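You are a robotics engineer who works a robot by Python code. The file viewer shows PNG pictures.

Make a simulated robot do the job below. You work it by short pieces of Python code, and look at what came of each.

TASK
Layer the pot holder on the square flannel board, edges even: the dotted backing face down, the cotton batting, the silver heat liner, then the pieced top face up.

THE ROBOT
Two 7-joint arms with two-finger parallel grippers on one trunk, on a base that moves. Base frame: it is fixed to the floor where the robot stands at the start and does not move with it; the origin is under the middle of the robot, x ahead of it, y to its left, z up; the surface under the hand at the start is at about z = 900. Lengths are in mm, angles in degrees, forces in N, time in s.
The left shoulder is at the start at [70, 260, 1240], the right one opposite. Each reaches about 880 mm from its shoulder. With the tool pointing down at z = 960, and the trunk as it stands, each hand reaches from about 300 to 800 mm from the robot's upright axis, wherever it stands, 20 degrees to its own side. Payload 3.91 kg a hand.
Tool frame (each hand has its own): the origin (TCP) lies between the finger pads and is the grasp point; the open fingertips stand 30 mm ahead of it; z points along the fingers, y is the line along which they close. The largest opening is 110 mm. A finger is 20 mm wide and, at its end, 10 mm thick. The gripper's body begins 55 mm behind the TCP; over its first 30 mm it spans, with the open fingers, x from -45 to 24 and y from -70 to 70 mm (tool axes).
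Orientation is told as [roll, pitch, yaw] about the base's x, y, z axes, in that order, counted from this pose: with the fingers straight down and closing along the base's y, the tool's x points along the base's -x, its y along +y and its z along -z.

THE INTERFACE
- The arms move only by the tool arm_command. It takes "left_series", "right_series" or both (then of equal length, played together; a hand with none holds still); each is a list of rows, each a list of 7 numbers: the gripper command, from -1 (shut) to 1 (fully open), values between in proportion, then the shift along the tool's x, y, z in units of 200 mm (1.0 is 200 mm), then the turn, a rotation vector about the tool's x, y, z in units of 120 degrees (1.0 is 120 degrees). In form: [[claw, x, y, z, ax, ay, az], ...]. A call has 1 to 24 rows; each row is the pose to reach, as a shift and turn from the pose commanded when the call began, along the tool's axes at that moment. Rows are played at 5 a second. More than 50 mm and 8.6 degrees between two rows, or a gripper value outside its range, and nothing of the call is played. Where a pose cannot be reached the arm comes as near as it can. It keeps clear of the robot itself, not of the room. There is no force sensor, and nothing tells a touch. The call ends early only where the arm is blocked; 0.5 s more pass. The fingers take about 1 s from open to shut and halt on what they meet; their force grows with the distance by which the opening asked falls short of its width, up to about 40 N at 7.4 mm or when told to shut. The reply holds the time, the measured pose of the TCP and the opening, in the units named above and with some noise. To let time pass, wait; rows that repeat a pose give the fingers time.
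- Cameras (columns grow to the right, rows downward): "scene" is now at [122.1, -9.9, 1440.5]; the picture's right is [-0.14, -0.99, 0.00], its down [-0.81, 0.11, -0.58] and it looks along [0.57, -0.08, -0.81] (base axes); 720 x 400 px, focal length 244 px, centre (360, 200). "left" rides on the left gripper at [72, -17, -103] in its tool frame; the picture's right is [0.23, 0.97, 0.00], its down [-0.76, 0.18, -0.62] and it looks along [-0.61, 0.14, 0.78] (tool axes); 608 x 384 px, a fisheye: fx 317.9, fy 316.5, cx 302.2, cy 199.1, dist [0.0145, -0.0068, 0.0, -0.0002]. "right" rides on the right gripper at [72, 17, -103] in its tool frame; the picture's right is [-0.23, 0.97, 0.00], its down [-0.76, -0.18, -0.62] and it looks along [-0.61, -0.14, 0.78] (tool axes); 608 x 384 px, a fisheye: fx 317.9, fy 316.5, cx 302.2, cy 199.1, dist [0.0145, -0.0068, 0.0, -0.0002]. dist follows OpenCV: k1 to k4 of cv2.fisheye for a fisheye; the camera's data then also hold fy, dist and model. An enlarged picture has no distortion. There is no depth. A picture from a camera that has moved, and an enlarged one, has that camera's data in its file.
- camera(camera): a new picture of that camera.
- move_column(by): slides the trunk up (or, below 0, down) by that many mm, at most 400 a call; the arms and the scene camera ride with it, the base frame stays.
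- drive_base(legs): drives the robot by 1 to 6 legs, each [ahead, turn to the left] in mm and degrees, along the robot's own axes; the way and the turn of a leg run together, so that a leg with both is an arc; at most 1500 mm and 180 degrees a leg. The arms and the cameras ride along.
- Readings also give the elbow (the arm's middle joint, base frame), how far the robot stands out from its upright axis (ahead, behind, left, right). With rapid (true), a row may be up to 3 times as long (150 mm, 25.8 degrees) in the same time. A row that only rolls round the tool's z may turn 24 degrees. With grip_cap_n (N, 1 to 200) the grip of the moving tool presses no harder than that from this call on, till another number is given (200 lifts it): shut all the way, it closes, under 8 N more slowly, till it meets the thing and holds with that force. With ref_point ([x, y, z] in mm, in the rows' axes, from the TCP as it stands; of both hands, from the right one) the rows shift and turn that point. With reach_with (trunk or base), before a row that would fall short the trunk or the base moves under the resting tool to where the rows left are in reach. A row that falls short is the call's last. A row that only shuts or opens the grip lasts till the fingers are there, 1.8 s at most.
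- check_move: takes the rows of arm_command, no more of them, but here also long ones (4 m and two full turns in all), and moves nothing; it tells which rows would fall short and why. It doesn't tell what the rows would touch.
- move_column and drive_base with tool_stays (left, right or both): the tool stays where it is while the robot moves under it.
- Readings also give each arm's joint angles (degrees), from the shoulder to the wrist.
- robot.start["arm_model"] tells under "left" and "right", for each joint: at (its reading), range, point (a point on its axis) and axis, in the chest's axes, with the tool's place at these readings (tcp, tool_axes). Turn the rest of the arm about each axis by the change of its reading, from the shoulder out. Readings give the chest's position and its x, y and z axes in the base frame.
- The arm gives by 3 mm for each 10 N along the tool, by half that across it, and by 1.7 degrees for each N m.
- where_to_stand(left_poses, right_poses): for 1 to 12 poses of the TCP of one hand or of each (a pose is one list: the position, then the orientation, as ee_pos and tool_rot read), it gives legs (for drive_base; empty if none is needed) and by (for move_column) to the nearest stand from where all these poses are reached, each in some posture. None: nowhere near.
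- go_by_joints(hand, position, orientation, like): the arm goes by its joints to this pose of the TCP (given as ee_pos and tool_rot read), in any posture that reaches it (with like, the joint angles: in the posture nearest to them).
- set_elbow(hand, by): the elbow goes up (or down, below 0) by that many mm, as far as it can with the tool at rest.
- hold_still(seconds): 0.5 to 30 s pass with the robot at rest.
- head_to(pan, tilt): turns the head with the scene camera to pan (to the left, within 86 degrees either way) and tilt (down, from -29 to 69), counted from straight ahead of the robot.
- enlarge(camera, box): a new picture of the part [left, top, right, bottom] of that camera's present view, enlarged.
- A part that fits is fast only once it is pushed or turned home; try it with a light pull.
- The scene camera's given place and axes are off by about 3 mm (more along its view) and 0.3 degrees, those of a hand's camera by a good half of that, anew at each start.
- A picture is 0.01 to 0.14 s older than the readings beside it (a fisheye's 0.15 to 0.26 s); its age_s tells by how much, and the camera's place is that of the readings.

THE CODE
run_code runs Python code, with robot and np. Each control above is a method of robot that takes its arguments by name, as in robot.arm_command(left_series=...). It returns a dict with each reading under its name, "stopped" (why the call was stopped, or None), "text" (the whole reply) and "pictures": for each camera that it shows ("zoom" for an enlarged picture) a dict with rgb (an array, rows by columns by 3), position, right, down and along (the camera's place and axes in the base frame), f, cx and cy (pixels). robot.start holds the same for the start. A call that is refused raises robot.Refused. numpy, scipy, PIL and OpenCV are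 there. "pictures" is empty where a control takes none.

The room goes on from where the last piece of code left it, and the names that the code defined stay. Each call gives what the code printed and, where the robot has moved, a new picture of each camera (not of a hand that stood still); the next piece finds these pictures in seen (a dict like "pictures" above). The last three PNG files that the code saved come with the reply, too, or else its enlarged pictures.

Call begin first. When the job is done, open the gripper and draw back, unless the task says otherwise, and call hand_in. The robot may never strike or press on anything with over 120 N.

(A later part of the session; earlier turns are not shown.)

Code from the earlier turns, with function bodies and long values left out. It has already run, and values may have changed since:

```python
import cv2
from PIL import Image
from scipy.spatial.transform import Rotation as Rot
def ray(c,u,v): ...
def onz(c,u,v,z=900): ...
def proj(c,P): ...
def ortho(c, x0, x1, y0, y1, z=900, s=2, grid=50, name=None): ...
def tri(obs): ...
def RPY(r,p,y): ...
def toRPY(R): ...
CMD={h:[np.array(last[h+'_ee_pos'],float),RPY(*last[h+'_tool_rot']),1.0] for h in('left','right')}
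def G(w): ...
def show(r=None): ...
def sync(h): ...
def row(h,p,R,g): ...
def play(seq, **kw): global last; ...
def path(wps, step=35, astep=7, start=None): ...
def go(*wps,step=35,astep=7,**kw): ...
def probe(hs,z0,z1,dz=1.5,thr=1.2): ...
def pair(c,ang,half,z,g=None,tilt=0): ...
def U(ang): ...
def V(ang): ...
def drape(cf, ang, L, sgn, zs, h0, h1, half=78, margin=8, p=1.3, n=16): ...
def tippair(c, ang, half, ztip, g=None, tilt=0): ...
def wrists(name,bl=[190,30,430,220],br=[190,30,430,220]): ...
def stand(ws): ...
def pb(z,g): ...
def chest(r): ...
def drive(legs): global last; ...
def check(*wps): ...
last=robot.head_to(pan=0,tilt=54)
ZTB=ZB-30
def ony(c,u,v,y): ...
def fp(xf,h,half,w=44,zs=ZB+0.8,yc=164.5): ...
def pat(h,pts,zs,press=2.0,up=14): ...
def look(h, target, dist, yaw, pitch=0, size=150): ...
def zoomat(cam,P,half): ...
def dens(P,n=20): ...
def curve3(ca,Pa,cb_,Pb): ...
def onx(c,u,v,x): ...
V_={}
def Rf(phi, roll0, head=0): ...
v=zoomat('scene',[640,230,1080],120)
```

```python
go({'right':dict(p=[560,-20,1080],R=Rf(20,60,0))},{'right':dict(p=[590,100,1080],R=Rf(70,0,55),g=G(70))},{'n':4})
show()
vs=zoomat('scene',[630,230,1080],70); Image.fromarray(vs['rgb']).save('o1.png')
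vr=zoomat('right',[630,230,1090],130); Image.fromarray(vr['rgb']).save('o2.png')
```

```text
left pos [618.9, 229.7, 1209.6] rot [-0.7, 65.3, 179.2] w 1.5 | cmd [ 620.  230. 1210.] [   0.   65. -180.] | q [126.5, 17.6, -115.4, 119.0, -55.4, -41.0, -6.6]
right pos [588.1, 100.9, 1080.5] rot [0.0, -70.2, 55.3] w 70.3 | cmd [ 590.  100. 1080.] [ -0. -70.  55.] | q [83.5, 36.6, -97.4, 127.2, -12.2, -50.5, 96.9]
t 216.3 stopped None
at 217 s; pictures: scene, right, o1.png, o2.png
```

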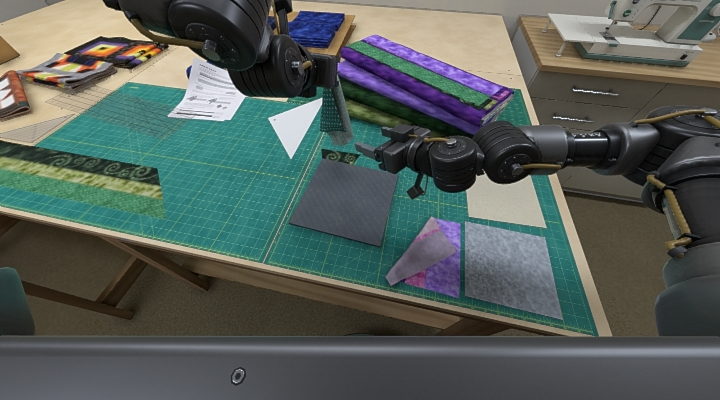

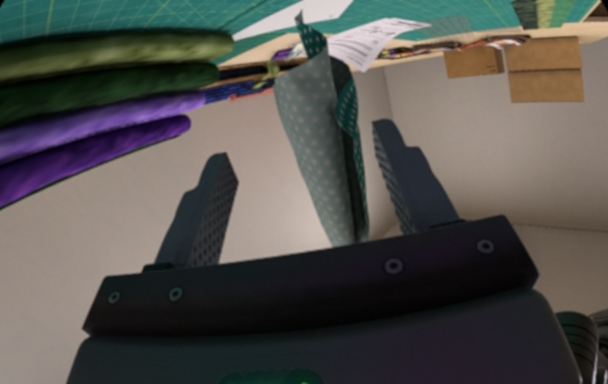

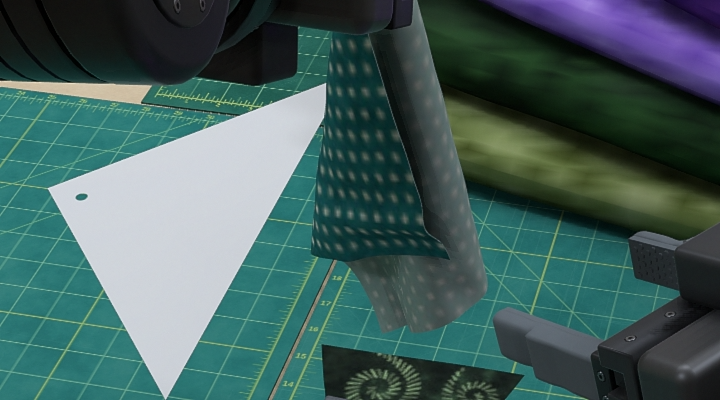

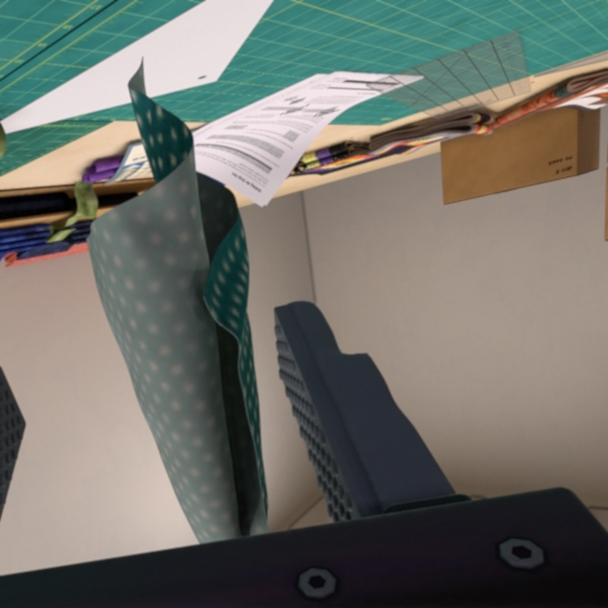

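```python
print('e',tri([(vr,204,295),(vs,449,259)]))
print(curve3(vr,[(204,295),(218,322),(236,338),(239,380),(245,420),(255,470),(267,525)],vs,[(449,259),(443,245),(432,235),(424,225),(420,200),(410,165),(400,130),(388,85),(372,35)]))
print('bottom',curve3(vr,[(204,295),(208,270),(220,245),(240,217)],vs,[(449,259),(420,258),(380,259),(340,261),(311,254)]))
print('main bottom',curve3(vs,[(487,290),(465,315),(440,328),(415,333)],vr,[(90,240),(92,222),(120,205),(160,182),(190,150)]))
R=CMD['left'][1]; print('left tip',CMD['left'][0]+30*R[:,2])
```

```text
e (array([ 622.7,  185.3, 1061.2]), [0.2941493592025866, 0.29414935920235336])
[[ 623.8  186.4 1061.5    0. ]
 [ 626.9  197.1 1073.     0. ]
 [ 617.3  192.2 1078.8    0. ]
 [ 623.1  198.8 1096.1    0. ]
 [ 627.2  204.6 1114.5    0. ]
 [ 630.3  210.7 1139.4    0.1]
 [ 628.   212.9 1165.1    2.2]]
bottom [[ 622.7  185.3 1061.2    0.3]
 [ 628.7  199.2 1053.9    0. ]
 [ 633.6  218.3 1046.2    0.1]
 [ 637.4  243.4 1037.     0.1]]
main bottom [[ 645.4  174.2 1026.8    0.1]
 [ 629.4  181.1 1022.6    0.1]
 [ 625.   193.1 1015.1    0. ]
 [ 628.3  205.6 1010.3    3.6]]
left tip [ 647.2  230.  1197.3]
at 217 s; pictures: none, as the robot has not moved
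```

```python
Rg=Rf(72,0,77); E=np.array([621.,192,1080]); dz=Rg[:,2]
print(dz*100,Rg[:,0]*100)
go({'right':dict(p=E-65*dz,R=Rg,g=G(30))},{'n':4})
show()
vs=zoomat('scene',E,45); Image.fromarray(vs['rgb']).save('o1.png')
vr2=zoomat('right',E,90); Image.fromarray(vr2['rgb']).save('o2.png')
```

```text
[ 21.4  92.7 -30.9] [ -7.  -30.1 -95.1]
left pos [618.7, 229.9, 1209.7] rot [-0.7, 65.3, 179.2] w 1.5 | cmd [ 620.  230. 1210.] [   0.   65. -180.] | q [126.5, 17.6, -115.4, 119.0, -55.4, -41.0, -6.6]
right pos [606.3, 133.9, 1101.6] rot [0.7, -72.2, 76.5] w 30.4 | cmd [ 607.1  131.8 1100.1] [  0. -72.  77.] | q [85.7, 37.1, -96.2, 113.4, -10.0, -15.0, 88.0]
t 219.5 stopped None
at 219 s; pictures: scene, right, o1.png, o2.png
```

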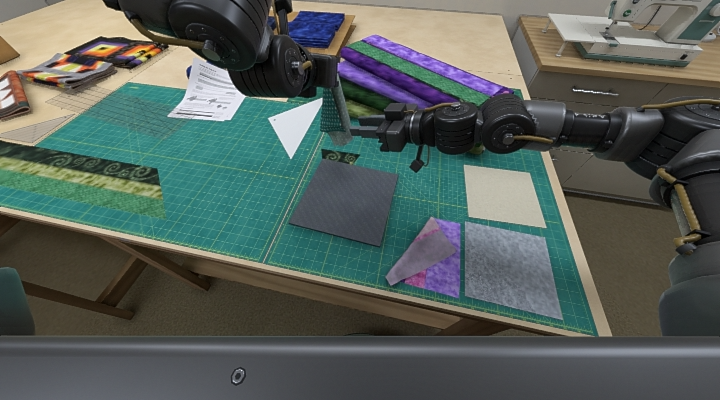

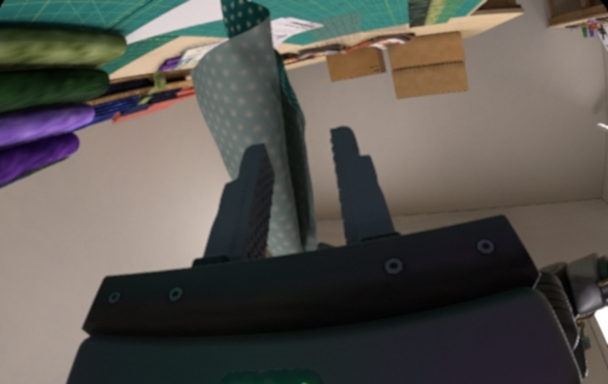

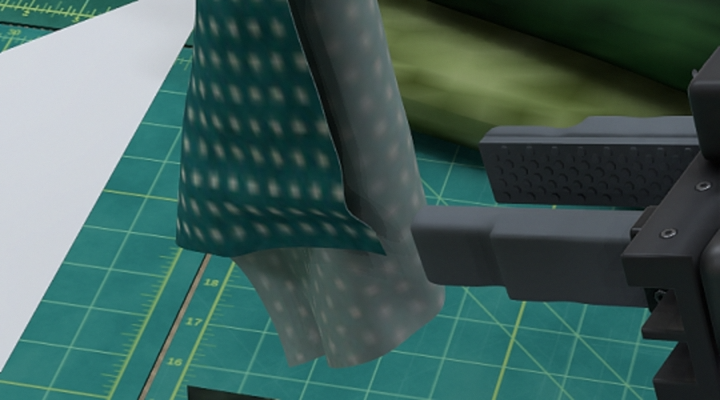

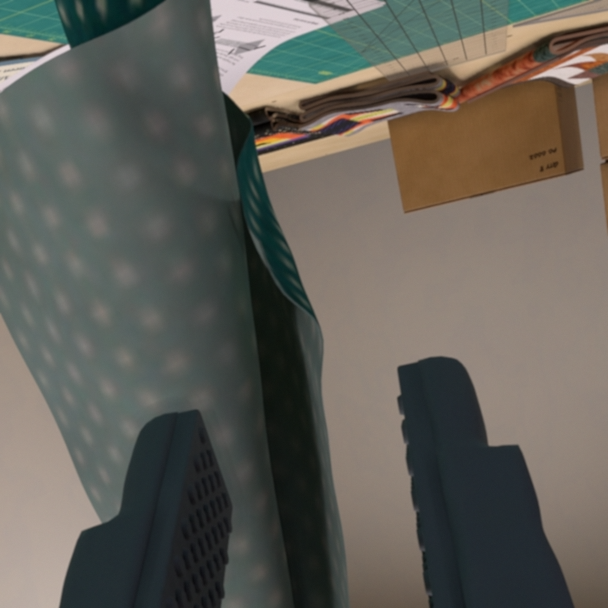

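```python
print(tri([(vr2,319,322),(vs,349,213),(vr,236,338)]))
print(tri([(vr2,243,220),(vs,386,254),(vr,204,295)]))
print(tri([(vr2,319,322),(vr,236,338)]))
dy=Rg[:,1]; print(dy*100)
E2=E+9*dy
for q in (E2-15*dy,E2+15*dy,E2-15*dy+18*dz,E): print(proj(vr2,q))
go({'right':dict(p=E2-55*dz),'n':2},{'right':dict(p=E2-28*dz),'n':5},{'n':3})
vr3=zoomat('right',E,70); Image.fromarray(vr3['rgb']).save('o1.png')
go({'right':dict(p=E2-10*dz),'n':5},{'n':3})
vs=zoomat('scene',E,45); Image.fromarray(vs['rgb']).save('o3.png')
vr4=zoomat('right',E,70); Image.fromarray(vr4['rgb']).save('o2.png')
```

```text
(array([ 618. ,  194. , 1078.5]), [0.46666943797924637, 1.0808781515836379, 0.7060949992403915])
(array([ 624.4,  186. , 1059.7]), [1.8375910937478641, 0.4242390990094152, 1.9553384708725179])
(array([ 618.3,  193.6, 1078.8]), [0.2484873040879092, 0.24848730408829794])
[-97.4  22.5   0. ]
[274.1 340.8]
[431.9 305.2]
[276.4 302.9]
[305.  333.8]
at 223 s; pictures: scene, right, o1.png, o3.png, o2.png
```

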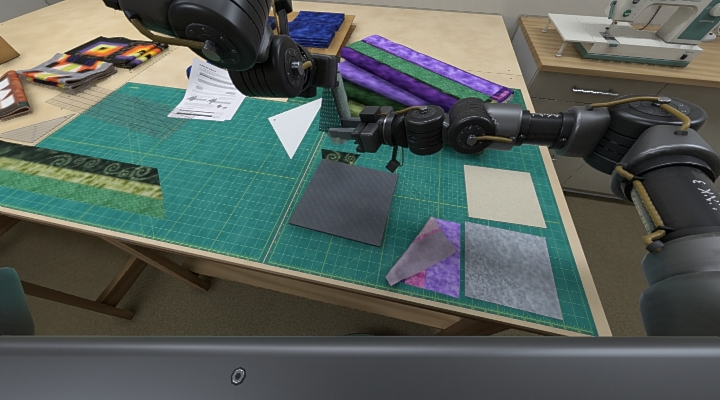

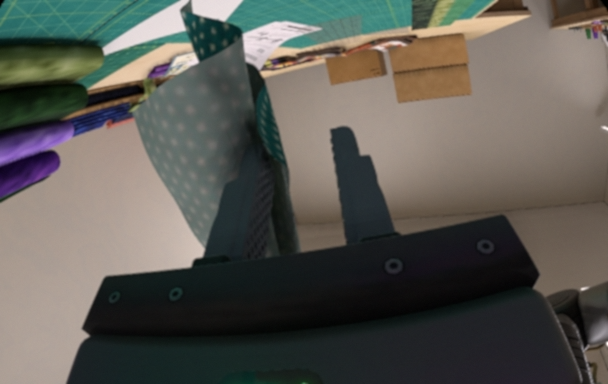

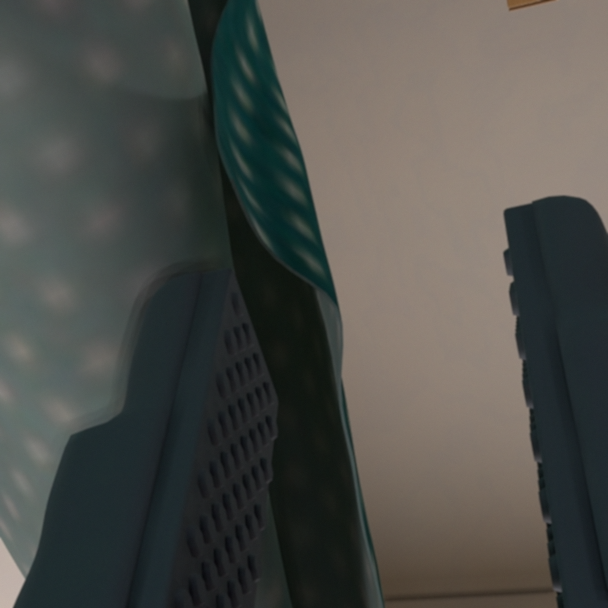

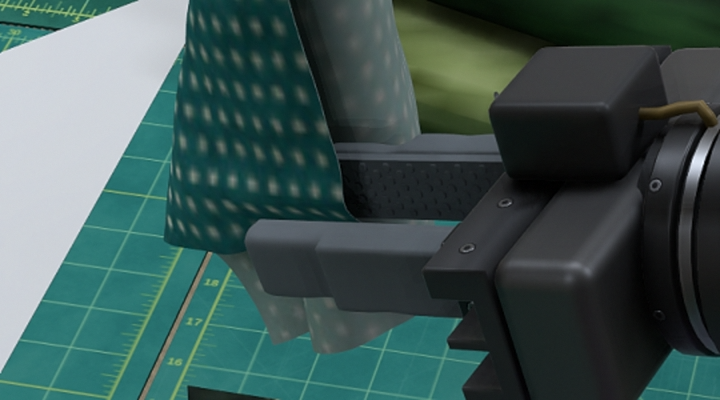

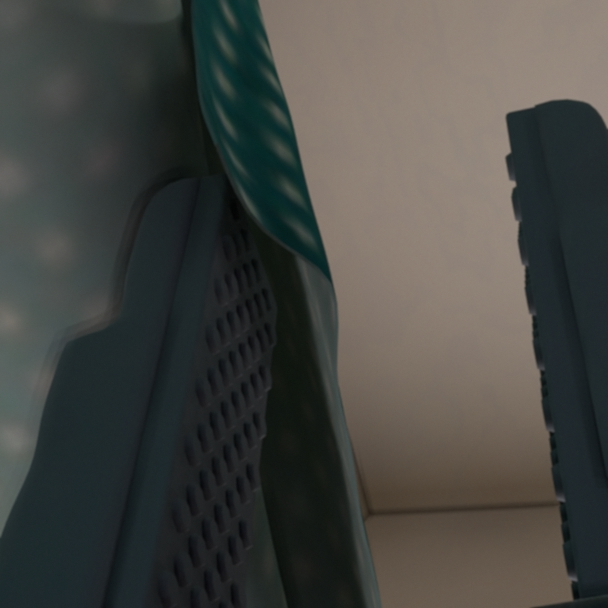

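```python
go({'right':dict(p=E2-10*dz-5*dy,g=-1),'n':6},{'n':3})
show()
vs=zoomat('scene',E,45); Image.fromarray(vs['rgb']).save('o1.png')
vr4=zoomat('right',E,90); Image.fromarray(vr4['rgb']).save('o2.png')
vl=zoomat('left',CMD['left'][0]+30*CMD['left'][1][:,2],70); Image.fromarray(vl['rgb']).save('o3.png')
def tip(h,d=30): return CMD[h][0]+d*CMD[h][1][:,2]
print(tip('left',20),tip('right',20),np.linalg.norm(tip('left',20)-tip('right',20)))
```

```text
left pos [618.6, 229.8, 1209.7] rot [-0.7, 65.3, 179.2] w 1.5 | cmd [ 620.  230. 1210.] [   0.   65. -180.] | q [126.8, 17.4, -116.0, 119.0, -54.9, -40.9, -6.5]
right pos [614.1, 184.7, 1082.7] rot [1.0, -72.2, 76.2] w 1.7 | cmd [ 615.   183.6 1083.1] [  0. -72.  77.] | q [84.4, 29.1, -97.2, 105.8, -8.2, -15.5, 87.3]
t 226.0 stopped None
[ 638.1  230.  1201.5] [ 619.2  202.2 1076.9] 129.09645098146933
at 226 s; pictures: scene, right, o1.png, o2.png, o3.png
```

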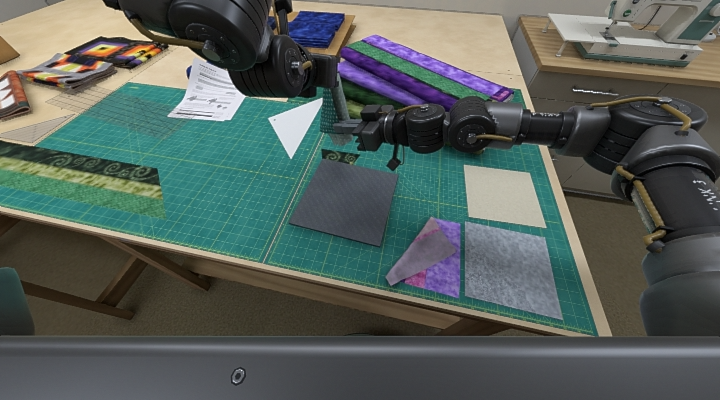

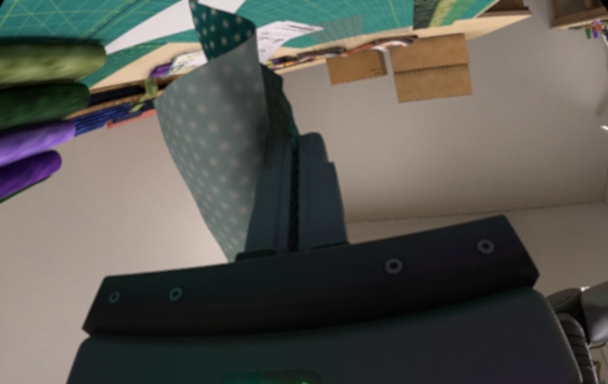

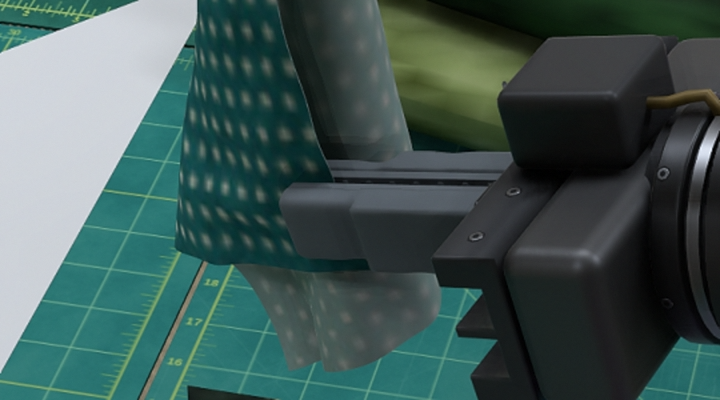

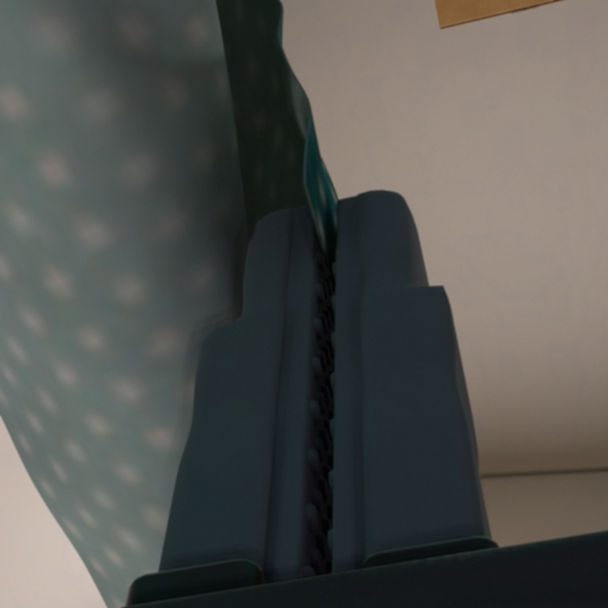

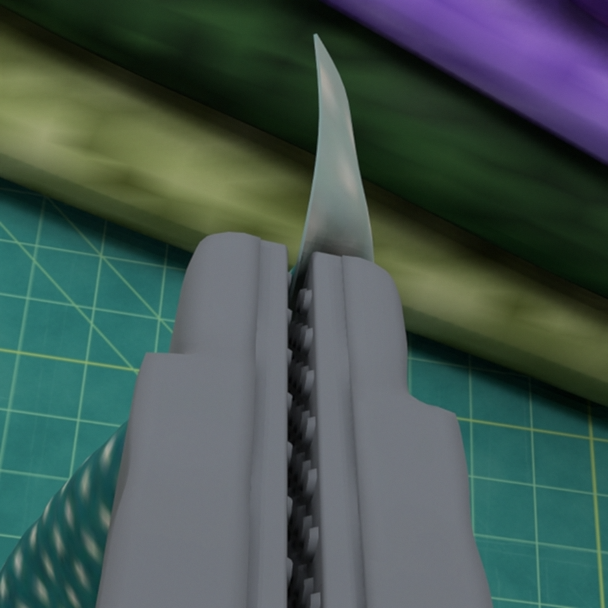

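```python
def intool(c,u,v,p,R,off=0):
    d=R.T@ray(c,u,v); o=R.T@(np.array(c['position'])-np.array(p)); return o+d*(off-o[1])/d[1]
pp=np.array([499.0,239.4,1209.7]); RR=RPY(0,0,125.3)
for q in ((391,76),(352,73),(307,82),(320,88),(352,85)): print(q,intool(V_[-235],*q,pp,RR))
Image.fromarray(cv2.resize(V_[-235]['rgb'][40:140,280:420],None,fx=5,fy=5,interpolation=cv2.INTER_CUBIC)).save('o1.png')
pr=np.array(last['right_ee_pos']); Rr=RPY(*last['right_tool_rot'])
for q in ((333,180),(315,130),(296,70),(350,272)): print('R',q,intool(vs,*q,pr,Rr))
```

```text
(391, 76) [36.2  0.  37.9]
(352, 73) [13.8  0.  30.4]
(307, 82) [-12.7   0.   29.9]
(320, 88) [-6.4 -0.  35.6]
(352, 85) [12.2  0.  38.3]
R (333, 180) [-9.8  0.  11.8]
R (315, 130) [-25.6   0.   11.7]
R (296, 70) [-43.8   0.   10.7]
R (350, 272) [21.4  0.  18. ]
at 226 s; pictures: o1.png
```

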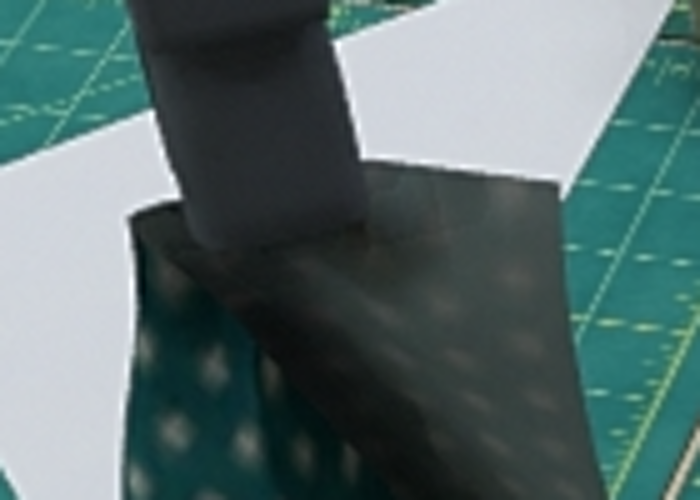

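```python
from scipy.spatial.transform import Slerp
def slerp(Ra,Rb,t): return Ra@Rot.from_rotvec(Rot.from_matrix(Ra.T@Rb).as_rotvec()*t).as_matrix()
def swing(dl,dr,cen1,dir1,dist1,RL1,RR1,n):
    eL=tip('left',dl); eR=tip('right',dr); cen0=(eL+eR)/2; d0=np.linalg.norm(eL-eR); dir0=(eL-eR)/d0
    dir1=np.array(dir1,float); dir1/=np.linalg.norm(dir1)
    ax=np.cross(dir0,dir1); an=np.arctan2(np.linalg.norm(ax),dir0@dir1); ax=ax/max(np.linalg.norm(ax),1e-9)
    out=[]
    for t in np.linspace(0,1,n+1)[1:]:
        d=Rot.from_rotvec(ax*an*t).apply(dir0)*(d0+(dist1-d0)*t)/2; cc=cen0+(np.array(cen1)-cen0)*t
        RL=slerp(CMD['left'][1],RL1,t); RR=slerp(CMD['right'][1],RR1,t)
        out.append({'left':dict(p=cc+d-dl*RL[:,2],R=RL),'right':dict(p=cc-d-dr*RR[:,2],R=RR)})
    return out
W=swing(26,13,[560,190,1150],[0,1,0],127,RPY(0,0,-90),RPY(0,0,90),22)
print(check(*W))
```

```text
every row is in reach
at 226 s; pictures: scene
```

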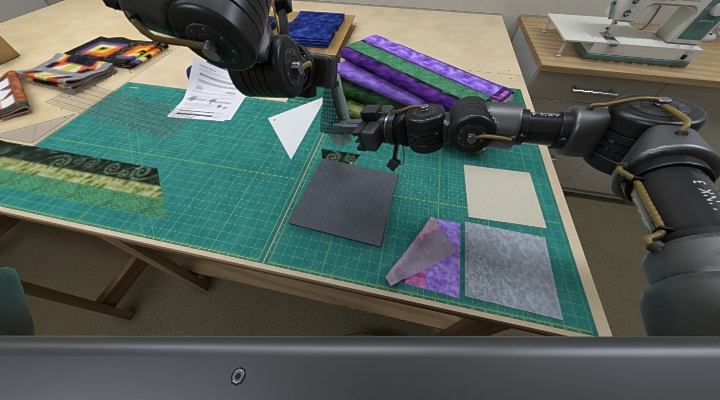

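```python
W=swing(26,13,[560,190,1150],[0,1,0],124,RPY(0,0,-90),RPY(0,0,90),22)
go(*[{**w,'n':2} for w in W],{'n':4})
show()
vs=zoomat('scene',[560,190,1060],120); Image.fromarray(vs['rgb']).save('o1.png')
wrists('o2.png')
```

```text
left pos [558.7, 252.6, 1176.2] rot [0.1, 0.2, -89.9] w 1.5 | cmd [ 560.  252. 1176.] [ -0.   0. -90.] | q [128.6, 8.2, -119.7, 84.8, -70.7, 39.9, 58.6]
right pos [558.8, 129.4, 1162.8] rot [0.0, -0.1, 90.1] w 1.7 | cmd [ 560.  128. 1163.] [ 0.  0. 90.] | q [126.9, -3.1, -114.0, 82.1, -69.3, 39.9, 99.5]
t 236.8 stopped None
at 237 s; pictures: scene, right, left, o1.png, o2.png
```

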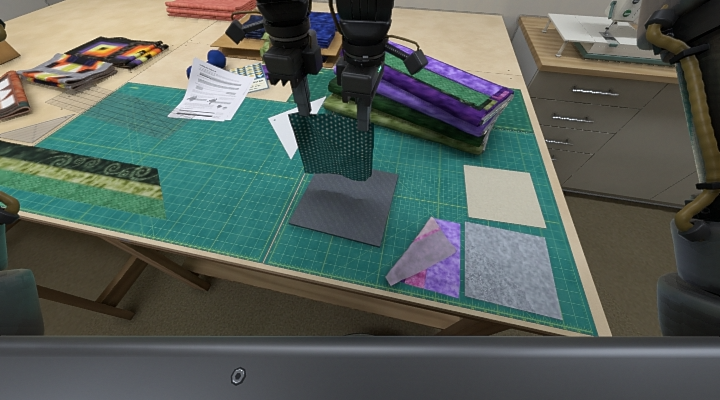

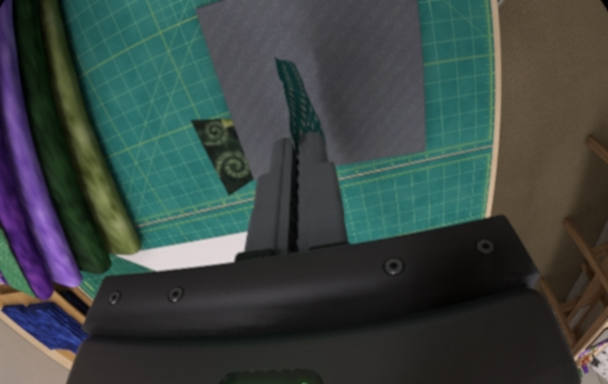

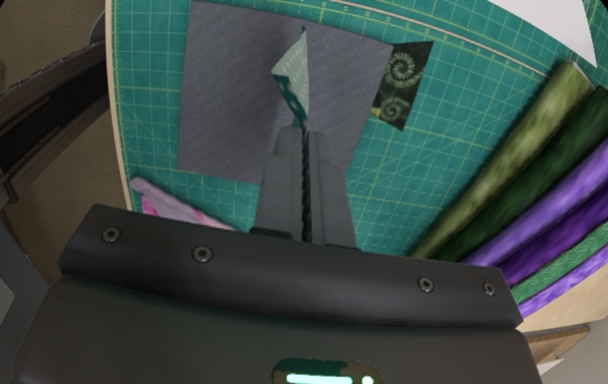

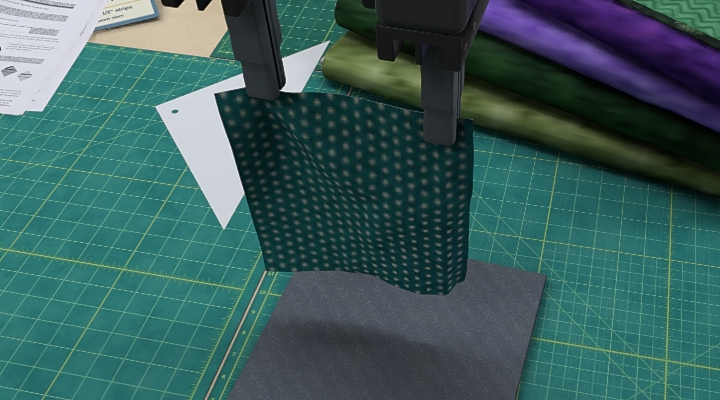

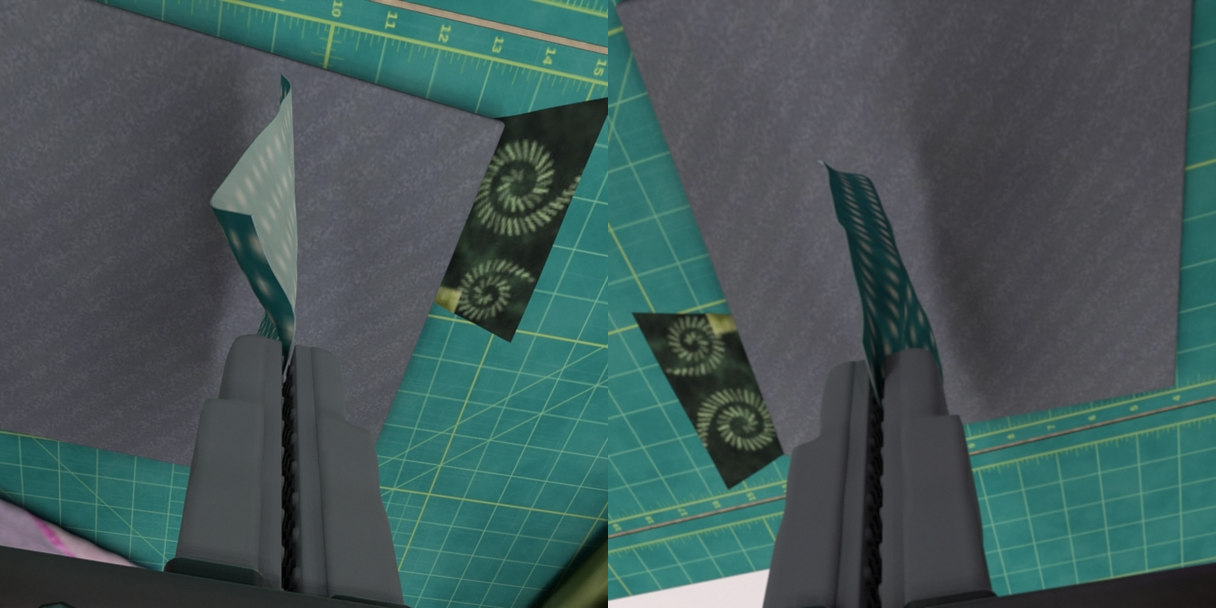

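```python
go({'left':dict(d=[0,2.5,0]),'right':dict(d=[0,-2.5,0]),'n':3},{'n':4})
show()
vs=zoomat('scene',[560,190,1060],90); Image.fromarray(vs['rgb']).save('o1.png')
def orthox(c,x,y0,y1,z0,z1,s=3,name=None):
    ys=y1-(np.arange(int((y1-y0)*s))+.5)/s; zs=z1-(np.arange(int((z1-z0)*s))+.5)/s
    Zz,Y=np.meshgrid(zs,ys,indexing='ij')
    uv=proj(c,np.stack([np.full_like(Y,x),Y,Zz],-1)).astype(np.float32)
    im=cv2.remap(np.ascontiguousarray(c['rgb']),uv[...,0],uv[...,1],cv2.INTER_CUBIC)
    for zz in range(int(np.ceil(z0/20))*20,int(z1),20):
        cv2.putText(im,str(zz),(2,int((z1-zz)*s)+4),0,.4,(255,255,0),1)
        for y in range(int(np.ceil(y0/20))*20,int(y1),20): cv2.drawMarker(im,(int((y1-y)*s),int((z1-zz)*s)),(255,0,0),cv2.MARKER_CROSS,7,1)
    for y in range(int(np.ceil(y0/20))*20,int(y1),20): cv2.putText(im,str(y),(int((y1-y)*s)-12,12),0,.4,(255,255,0),1)
    if name: Image.fromarray(im).save(name)
orthox(vs,560,70,320,930,1180,name='o2.png')
```

```text
left pos [560.5, 254.9, 1174.6] rot [0.1, 0.2, -89.9] w 1.5 | cmd [ 560.   254.5 1176. ] [ -0.   0. -90.] | q [128.6, 8.5, -119.9, 84.9, -70.7, 39.8, 58.3]
right pos [559.6, 126.0, 1162.1] rot [0.0, -0.1, 90.1] w 1.7 | cmd [ 560.   125.5 1163. ] [ 0.  0. 90.] | q [126.8, -2.7, -113.9, 82.7, -69.3, 39.6, 99.7]
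t 238.4 stopped None
at 238 s; pictures: scene, left, o1.png, o2.png
```

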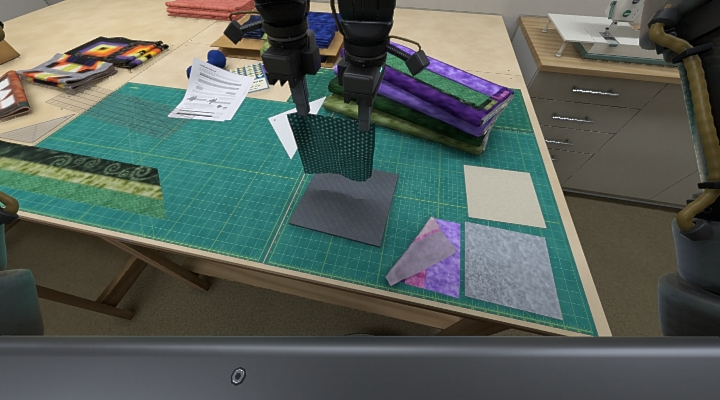

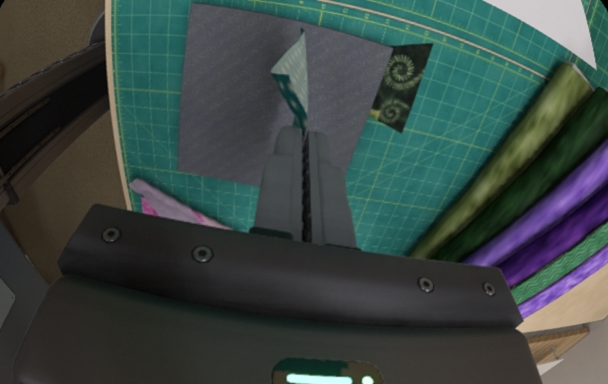

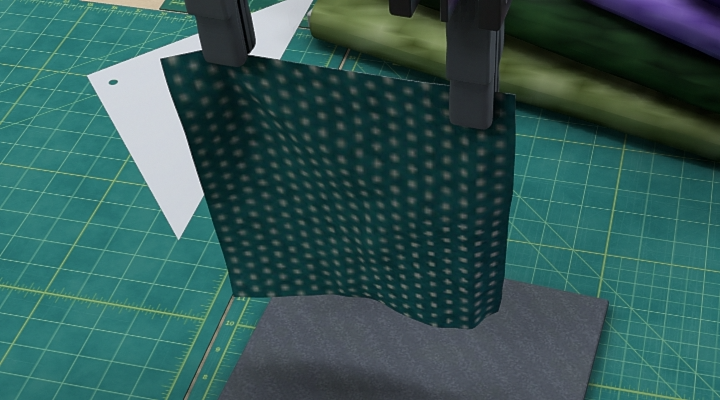

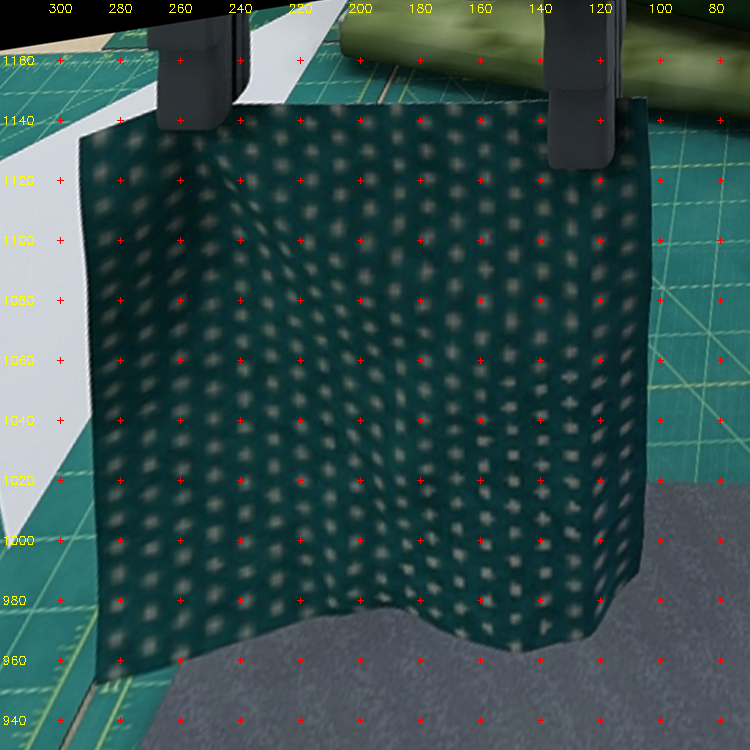

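```python
A=-1.0; CB=np.array([542.5,165.])
def epair(c,ang,z,tilt,GR,g=None):
    # c,z: middle of the cloth's held edge; GR: {hand:(lateral offset, tool-z of the edge, in-plane turn)}
    v=np.array([*V(ang),0]); u=np.array([*U(ang),0]); T=Rot.from_rotvec(v*np.radians(tilt)).as_matrix(); w={}
    for h,(lat,d,rot) in GR.items():
        R=T@Rot.from_rotvec(u*np.radians(rot)).as_matrix()@RPY(0,0,(-90 if h=='left' else 90)+ang)
        w[h]=dict(p=np.array([*c,z])+lat*v-d*R[:,2],R=R)
        if g is not None: w[h]['g']=G(g)
    return w
GR={'left':(56.3,26,7),'right':(-72.5,13,0)}
def edrape(cf,ang,zs,h0,h1,GR,L=188,sgn=1,margin=10,p=1.3,n=20,tilt1=-30):
    w=[]
    t0=np.arccos(min(1,(h0/L))**(p/2)); t1=np.arccos((h1/L)**(p/2))
    for t in np.linspace(t0,t1,n+1)[1:]:
        h=L*np.cos(t)**(2/p); d=L*np.sin(t)**(2/p)
        off=L-d+margin*np.clip((h-25)/60,0,1)
        w.append(epair(np.array(cf)+sgn*off*U(ang),ang,zs+h,sgn*tilt1*np.clip((L*0.6-h)/(L*0.6-25),0,1),GR))
    return w
ce=CB-94*U(A)
W=[epair(ce+198*U(A),A,1130,0,GR)]+edrape(ce,A,ZTB,188,25,GR)
print(check(*W))
go({**W[0],'n':10},{'n':4})
show()
vs=zoomat('scene',[640,165,1030],80); orthox(vs,646,40,290,900,1150,name='o2.png')
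```

```text
left hand would fall short: row 1, 2, 17, 18 (row 1: the arm would meet the other arm; short by 9.0 mm and 1.0 degrees; another posture of the arm reaches the last pose; with reach_with the robot looks for a place from which the rows are in reach)
right hand would fall short: row 18 (row 18: the arm would meet the robot's body; short by 9.0 mm and 2.0 degrees; another posture of the arm reaches the last pose; with reach_with the robot looks for a place from which the rows are in reach)
left pos [612.9, 231.0, 1163.6] rot [0.4, 4.2, -90.5] w 1.5 | cmd [ 647.4  216.3 1155.8] [  0.   7. -91.] | q [131.9, -7.5, -142.7, 73.2, -48.3, 53.1, 64.6]
right pos [619.7, 102.5, 1147.8] rot [0.0, -0.2, 89.5] w 1.7 | cmd [ 645.2   90.7 1143. ] [ 0.  0. 89.] | q [124.8, -2.1, -122.3, 74.4, -67.0, 42.4, 90.5]
t 240.9 stopped None
at 241 s; pictures: scene, right, left, o2.png
```

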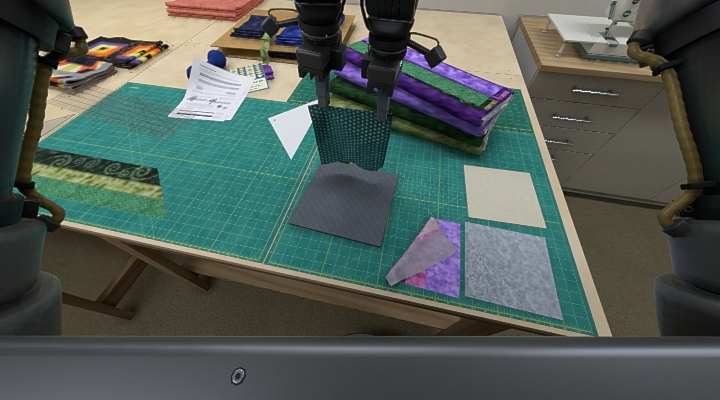

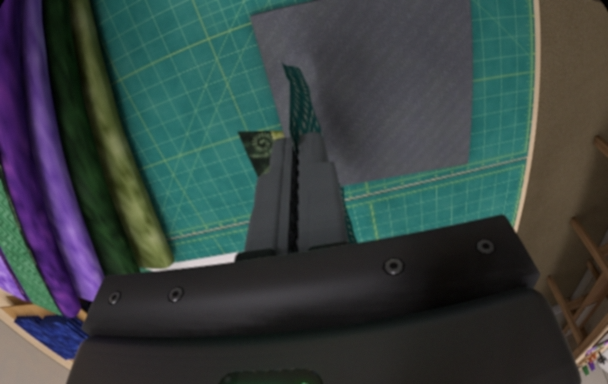

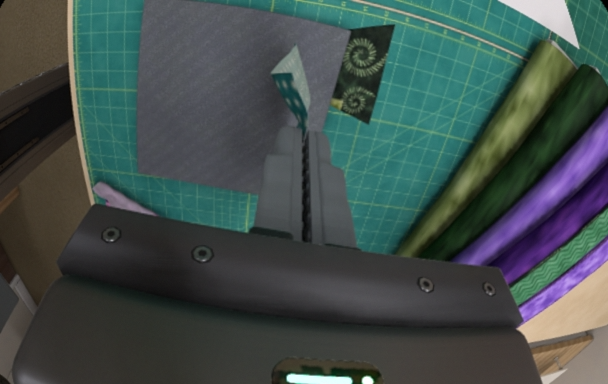

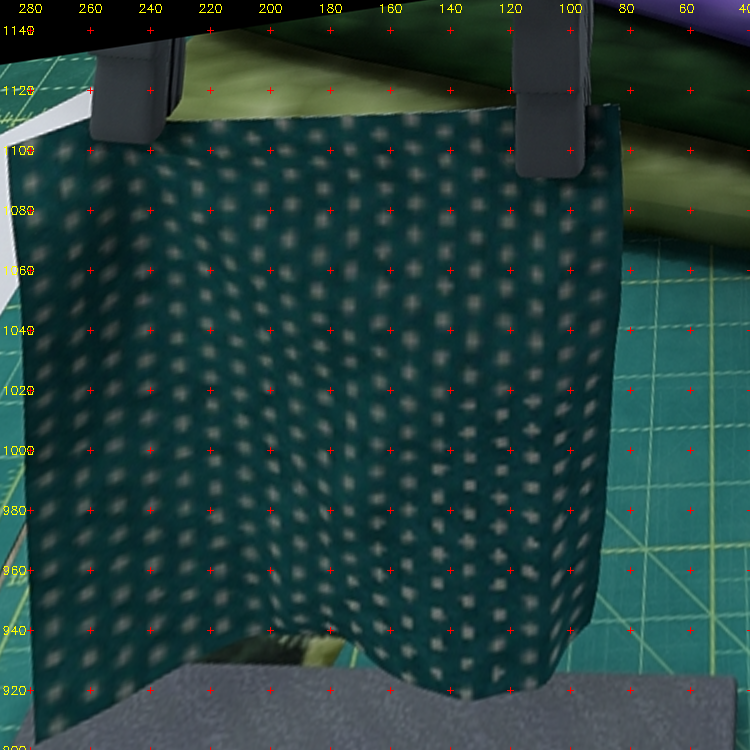

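```python
print(last['text'][:900])
_play=play
def play(seq,**kw):
    global last
    n=len(next(iter(seq.values())))
    for i in range(0,n,24):
        _play({h:s[i:i+24] for h,s in seq.items()},**kw)
        bad=[h for h in seq if np.linalg.norm(np.array(last[h+'_ee_pos'])-CMD[h][0])>8]
        if bad or 'short' in last['text']:
            print('SHORT',bad,[l for l in last['text'].split('\n') if 'short' in l or 'reach' in l]); show()
            for h in seq: sync(h)
            raise RuntimeError('short')
    return last
sync('left'); sync('right')
GR={'left':(56.3,26,0),'right':(-72.5,13,0)}
for t1 in (0,-10,-20):
    W=[epair(ce+170*U(A),A,1135,0,GR),epair(ce+198*U(A),A,1110,0,GR)]+edrape(ce,A,ZTB,188,25,GR,tilt1=t1)
    print(t1,check(*W))
```

```text
time_s: 240.9
left_ee_pos: [612.9, 231.0, 1163.6]
left_tool_rot: [0.4, 4.2, -90.5]
left_grip_width: 1.5
left_joint angles: [131.9, -7.5, -142.7, 73.2, -48.3, 53.1, 64.6]
left_elbow: [354.2, 278.9, 1470.0]
left hand out of reach, approached as far as the arm can: row 7 (row 7: the arm would meet the other arm; short by 7.0 mm and 1.0 degrees)
right_ee_pos: [619.7, 102.5, 1147.8]
right_tool_rot: [0.0, -0.2, 89.5]
right_grip_width: 1.7
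right_joint angles: [124.8, -2.1, -122.3, 74.4, -67.0, 42.4, 90.5]
right_elbow: [483.6, -111.8, 1444.9]
left joints allow a turn about the tool's z of: [240.0, 0.0]
right joints allow a turn about the tool's z of: [0.0, -280.0]
trunk travel left (down, up): [-749.0, 191.0]
robot x, y, heading: [47.1, 2.2, 15.2]
stands out: [662.0, 284.0, 324.0, 326.0]
chest position: [50.1, 0.7, 1239.5]
chest axes: [[0.9665, 0.2567, -0.0003], [-0.2567, 0.9665, -0.0003], [0.00
0 every row is in reach
-10 every row is in reach
-20 every row is in reach
at 242 s; pictures: scene
```

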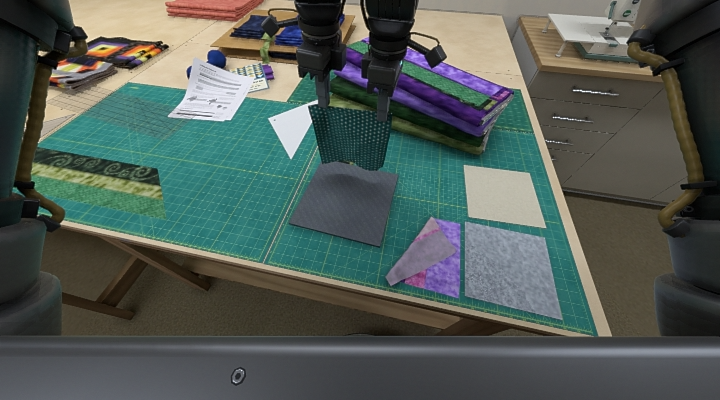

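```python
go({**epair(ce+165*U(A),A,1135,0,GR),'n':5},{'n':2})
show()
```

```text
left pos [615.1, 219.3, 1160.7] rot [0.0, 0.5, -90.8] w 1.5 | cmd [ 614.5  220.1 1161. ] [  0.   0. -91.] | q [128.2, -4.8, -134.5, 70.0, -57.4, 51.0, 58.7]
right pos [613.0, 91.0, 1150.9] rot [-0.1, 0.2, 88.9] w 1.7 | cmd [ 612.2   91.3 1148. ] [ 0.  0. 89.] | q [125.5, -0.1, -120.9, 78.2, -67.7, 40.8, 92.4]
t 243.1 stopped None
at 243 s; pictures: scene, right, left
```

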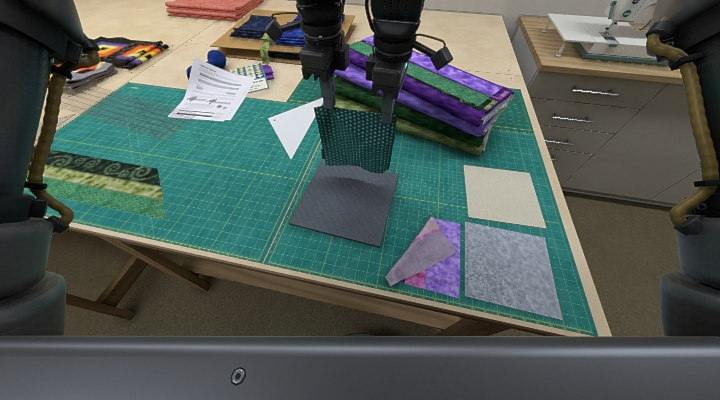

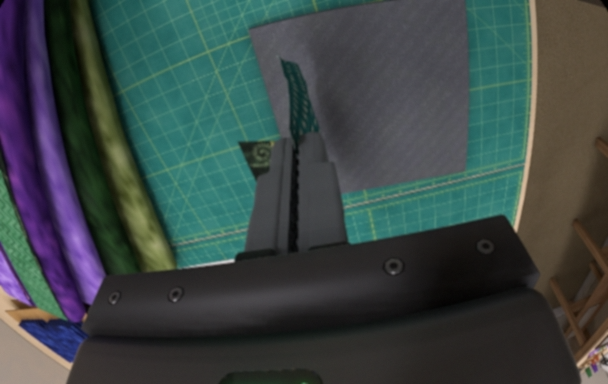

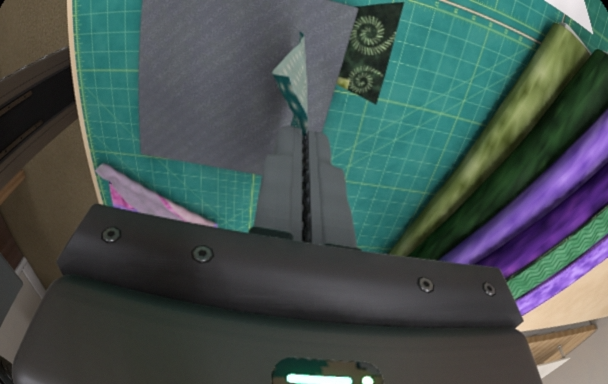

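```python
def play(seq,**kw):
    global last
    n=len(next(iter(seq.values())))
    for i in range(0,n,24):
        _play({h:s[i:i+24] for h,s in seq.items()},**kw)
        bad=[h for h in seq if np.linalg.norm(np.array(last[h+'_ee_pos'])-CMD[h][0])>8]
        if bad or 'out of reach' in last['text']:
            print('SHORT',bad,[l for l in last['text'].split('\n') if 'reach' in l]); show()
            for h in seq: sync(h)
            raise RuntimeError('short')
    return last
CMD['right'][0][2]+=2
go({**epair(ce+196*U(A),A,1112,0,GR),'n':5},{'n':3},{**epair(ce+196*U(A),A,ZTB+190,0,GR),'n':2})
go(*edrape(ce,A,ZTB,188,35,GR,tilt1=-20,n=24,margin=8),{'n':2})
show()
z=zoomat('scene',[542,165,911],80); ortho(z,400,700,10,310,z=911.8,s=2.5,name='o1.png')
wrists('o2.png',bl=[170,0,608,260],br=[0,0,438,260])
```

```text
left pos [461.5, 223.5, 971.0] rot [17.3, 0.1, -91.1] w 1.5 | cmd [459.4 222.8 970.8] [ 17.7   0.  -91. ] | q [110.5, 13.5, -121.2, 126.9, -58.3, -16.0, 92.3]
right pos [460.4, 92.3, 957.9] rot [-17.7, -0.1, 89.0] w 1.7 | cmd [461.1  93.9 958.4] [-17.7   0.   89. ] | q [110.1, -10.5, -118.1, 117.3, -66.7, -7.3, 140.3]
t 251.5 stopped None
at 252 s; pictures: scene, right, left, o1.png, o2.png
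```

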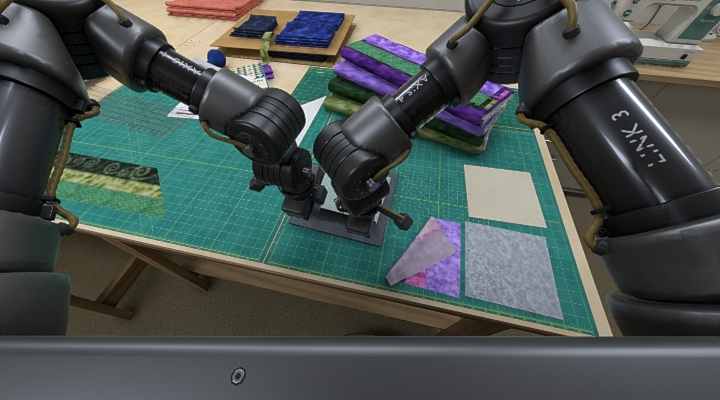

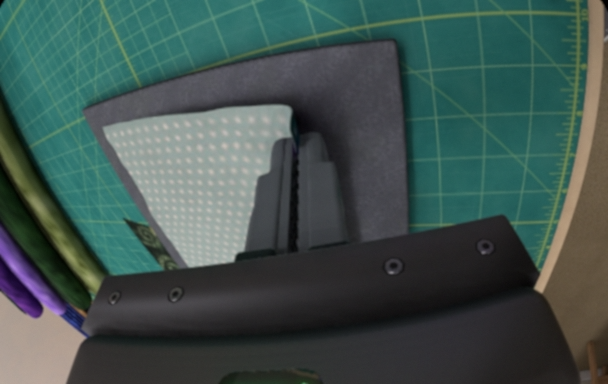

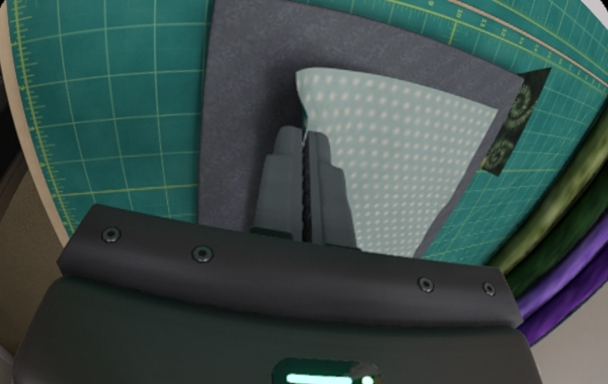

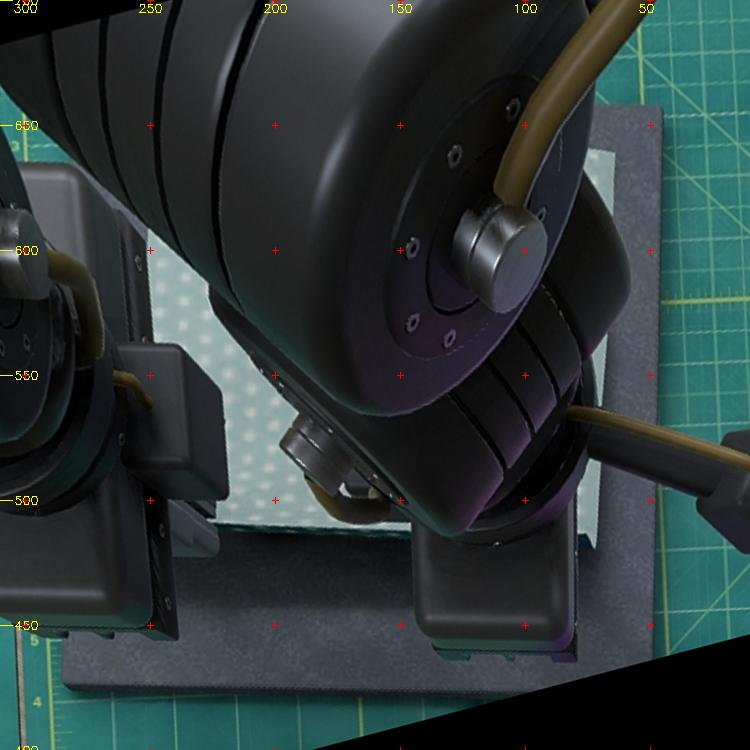

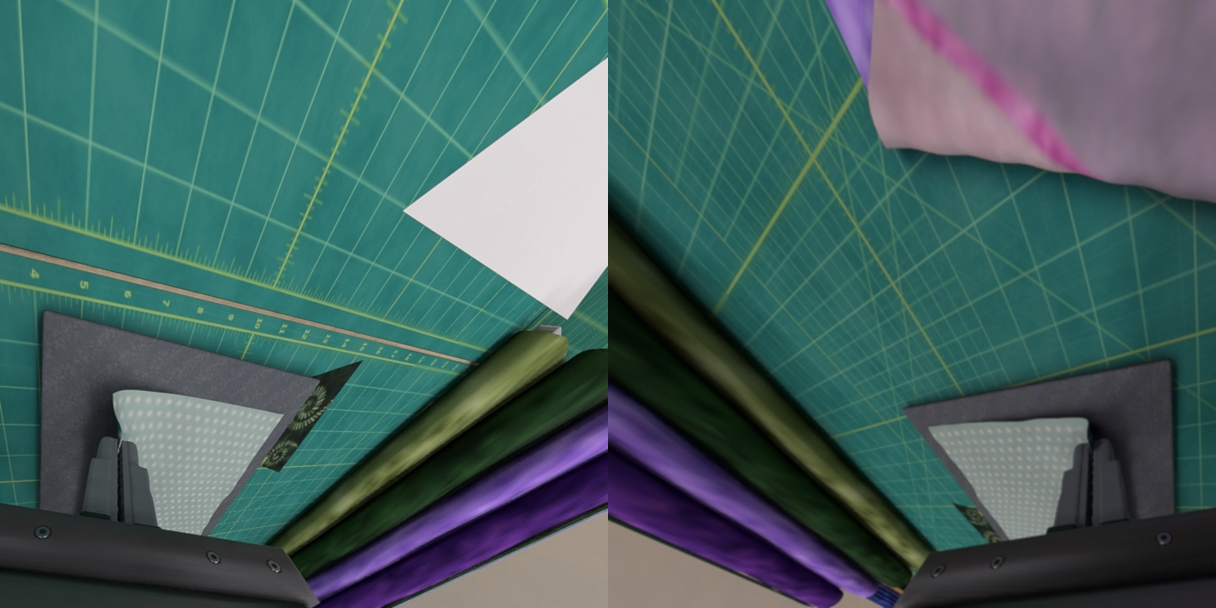

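```python
def worth(name,z=912,x0=410,x1=680,ysplit=165,s=3,grid=25):
    a=robot.enlarge(camera='left',box=[230,20,530,280])['pictures']['zoom']; b=robot.enlarge(camera='right',box=[80,20,380,280])['pictures']['zoom']
    im=np.hstack([ortho(a,x0,x1,ysplit,300,z=z,s=s,grid=grid),ortho(b,x0,x1,30,ysplit,z=z,s=s,grid=grid)])
    Image.fromarray(im).save(name); return a,b
a,b=worth('o1.png')
```

```text
at 252 s; pictures: o1.png
```

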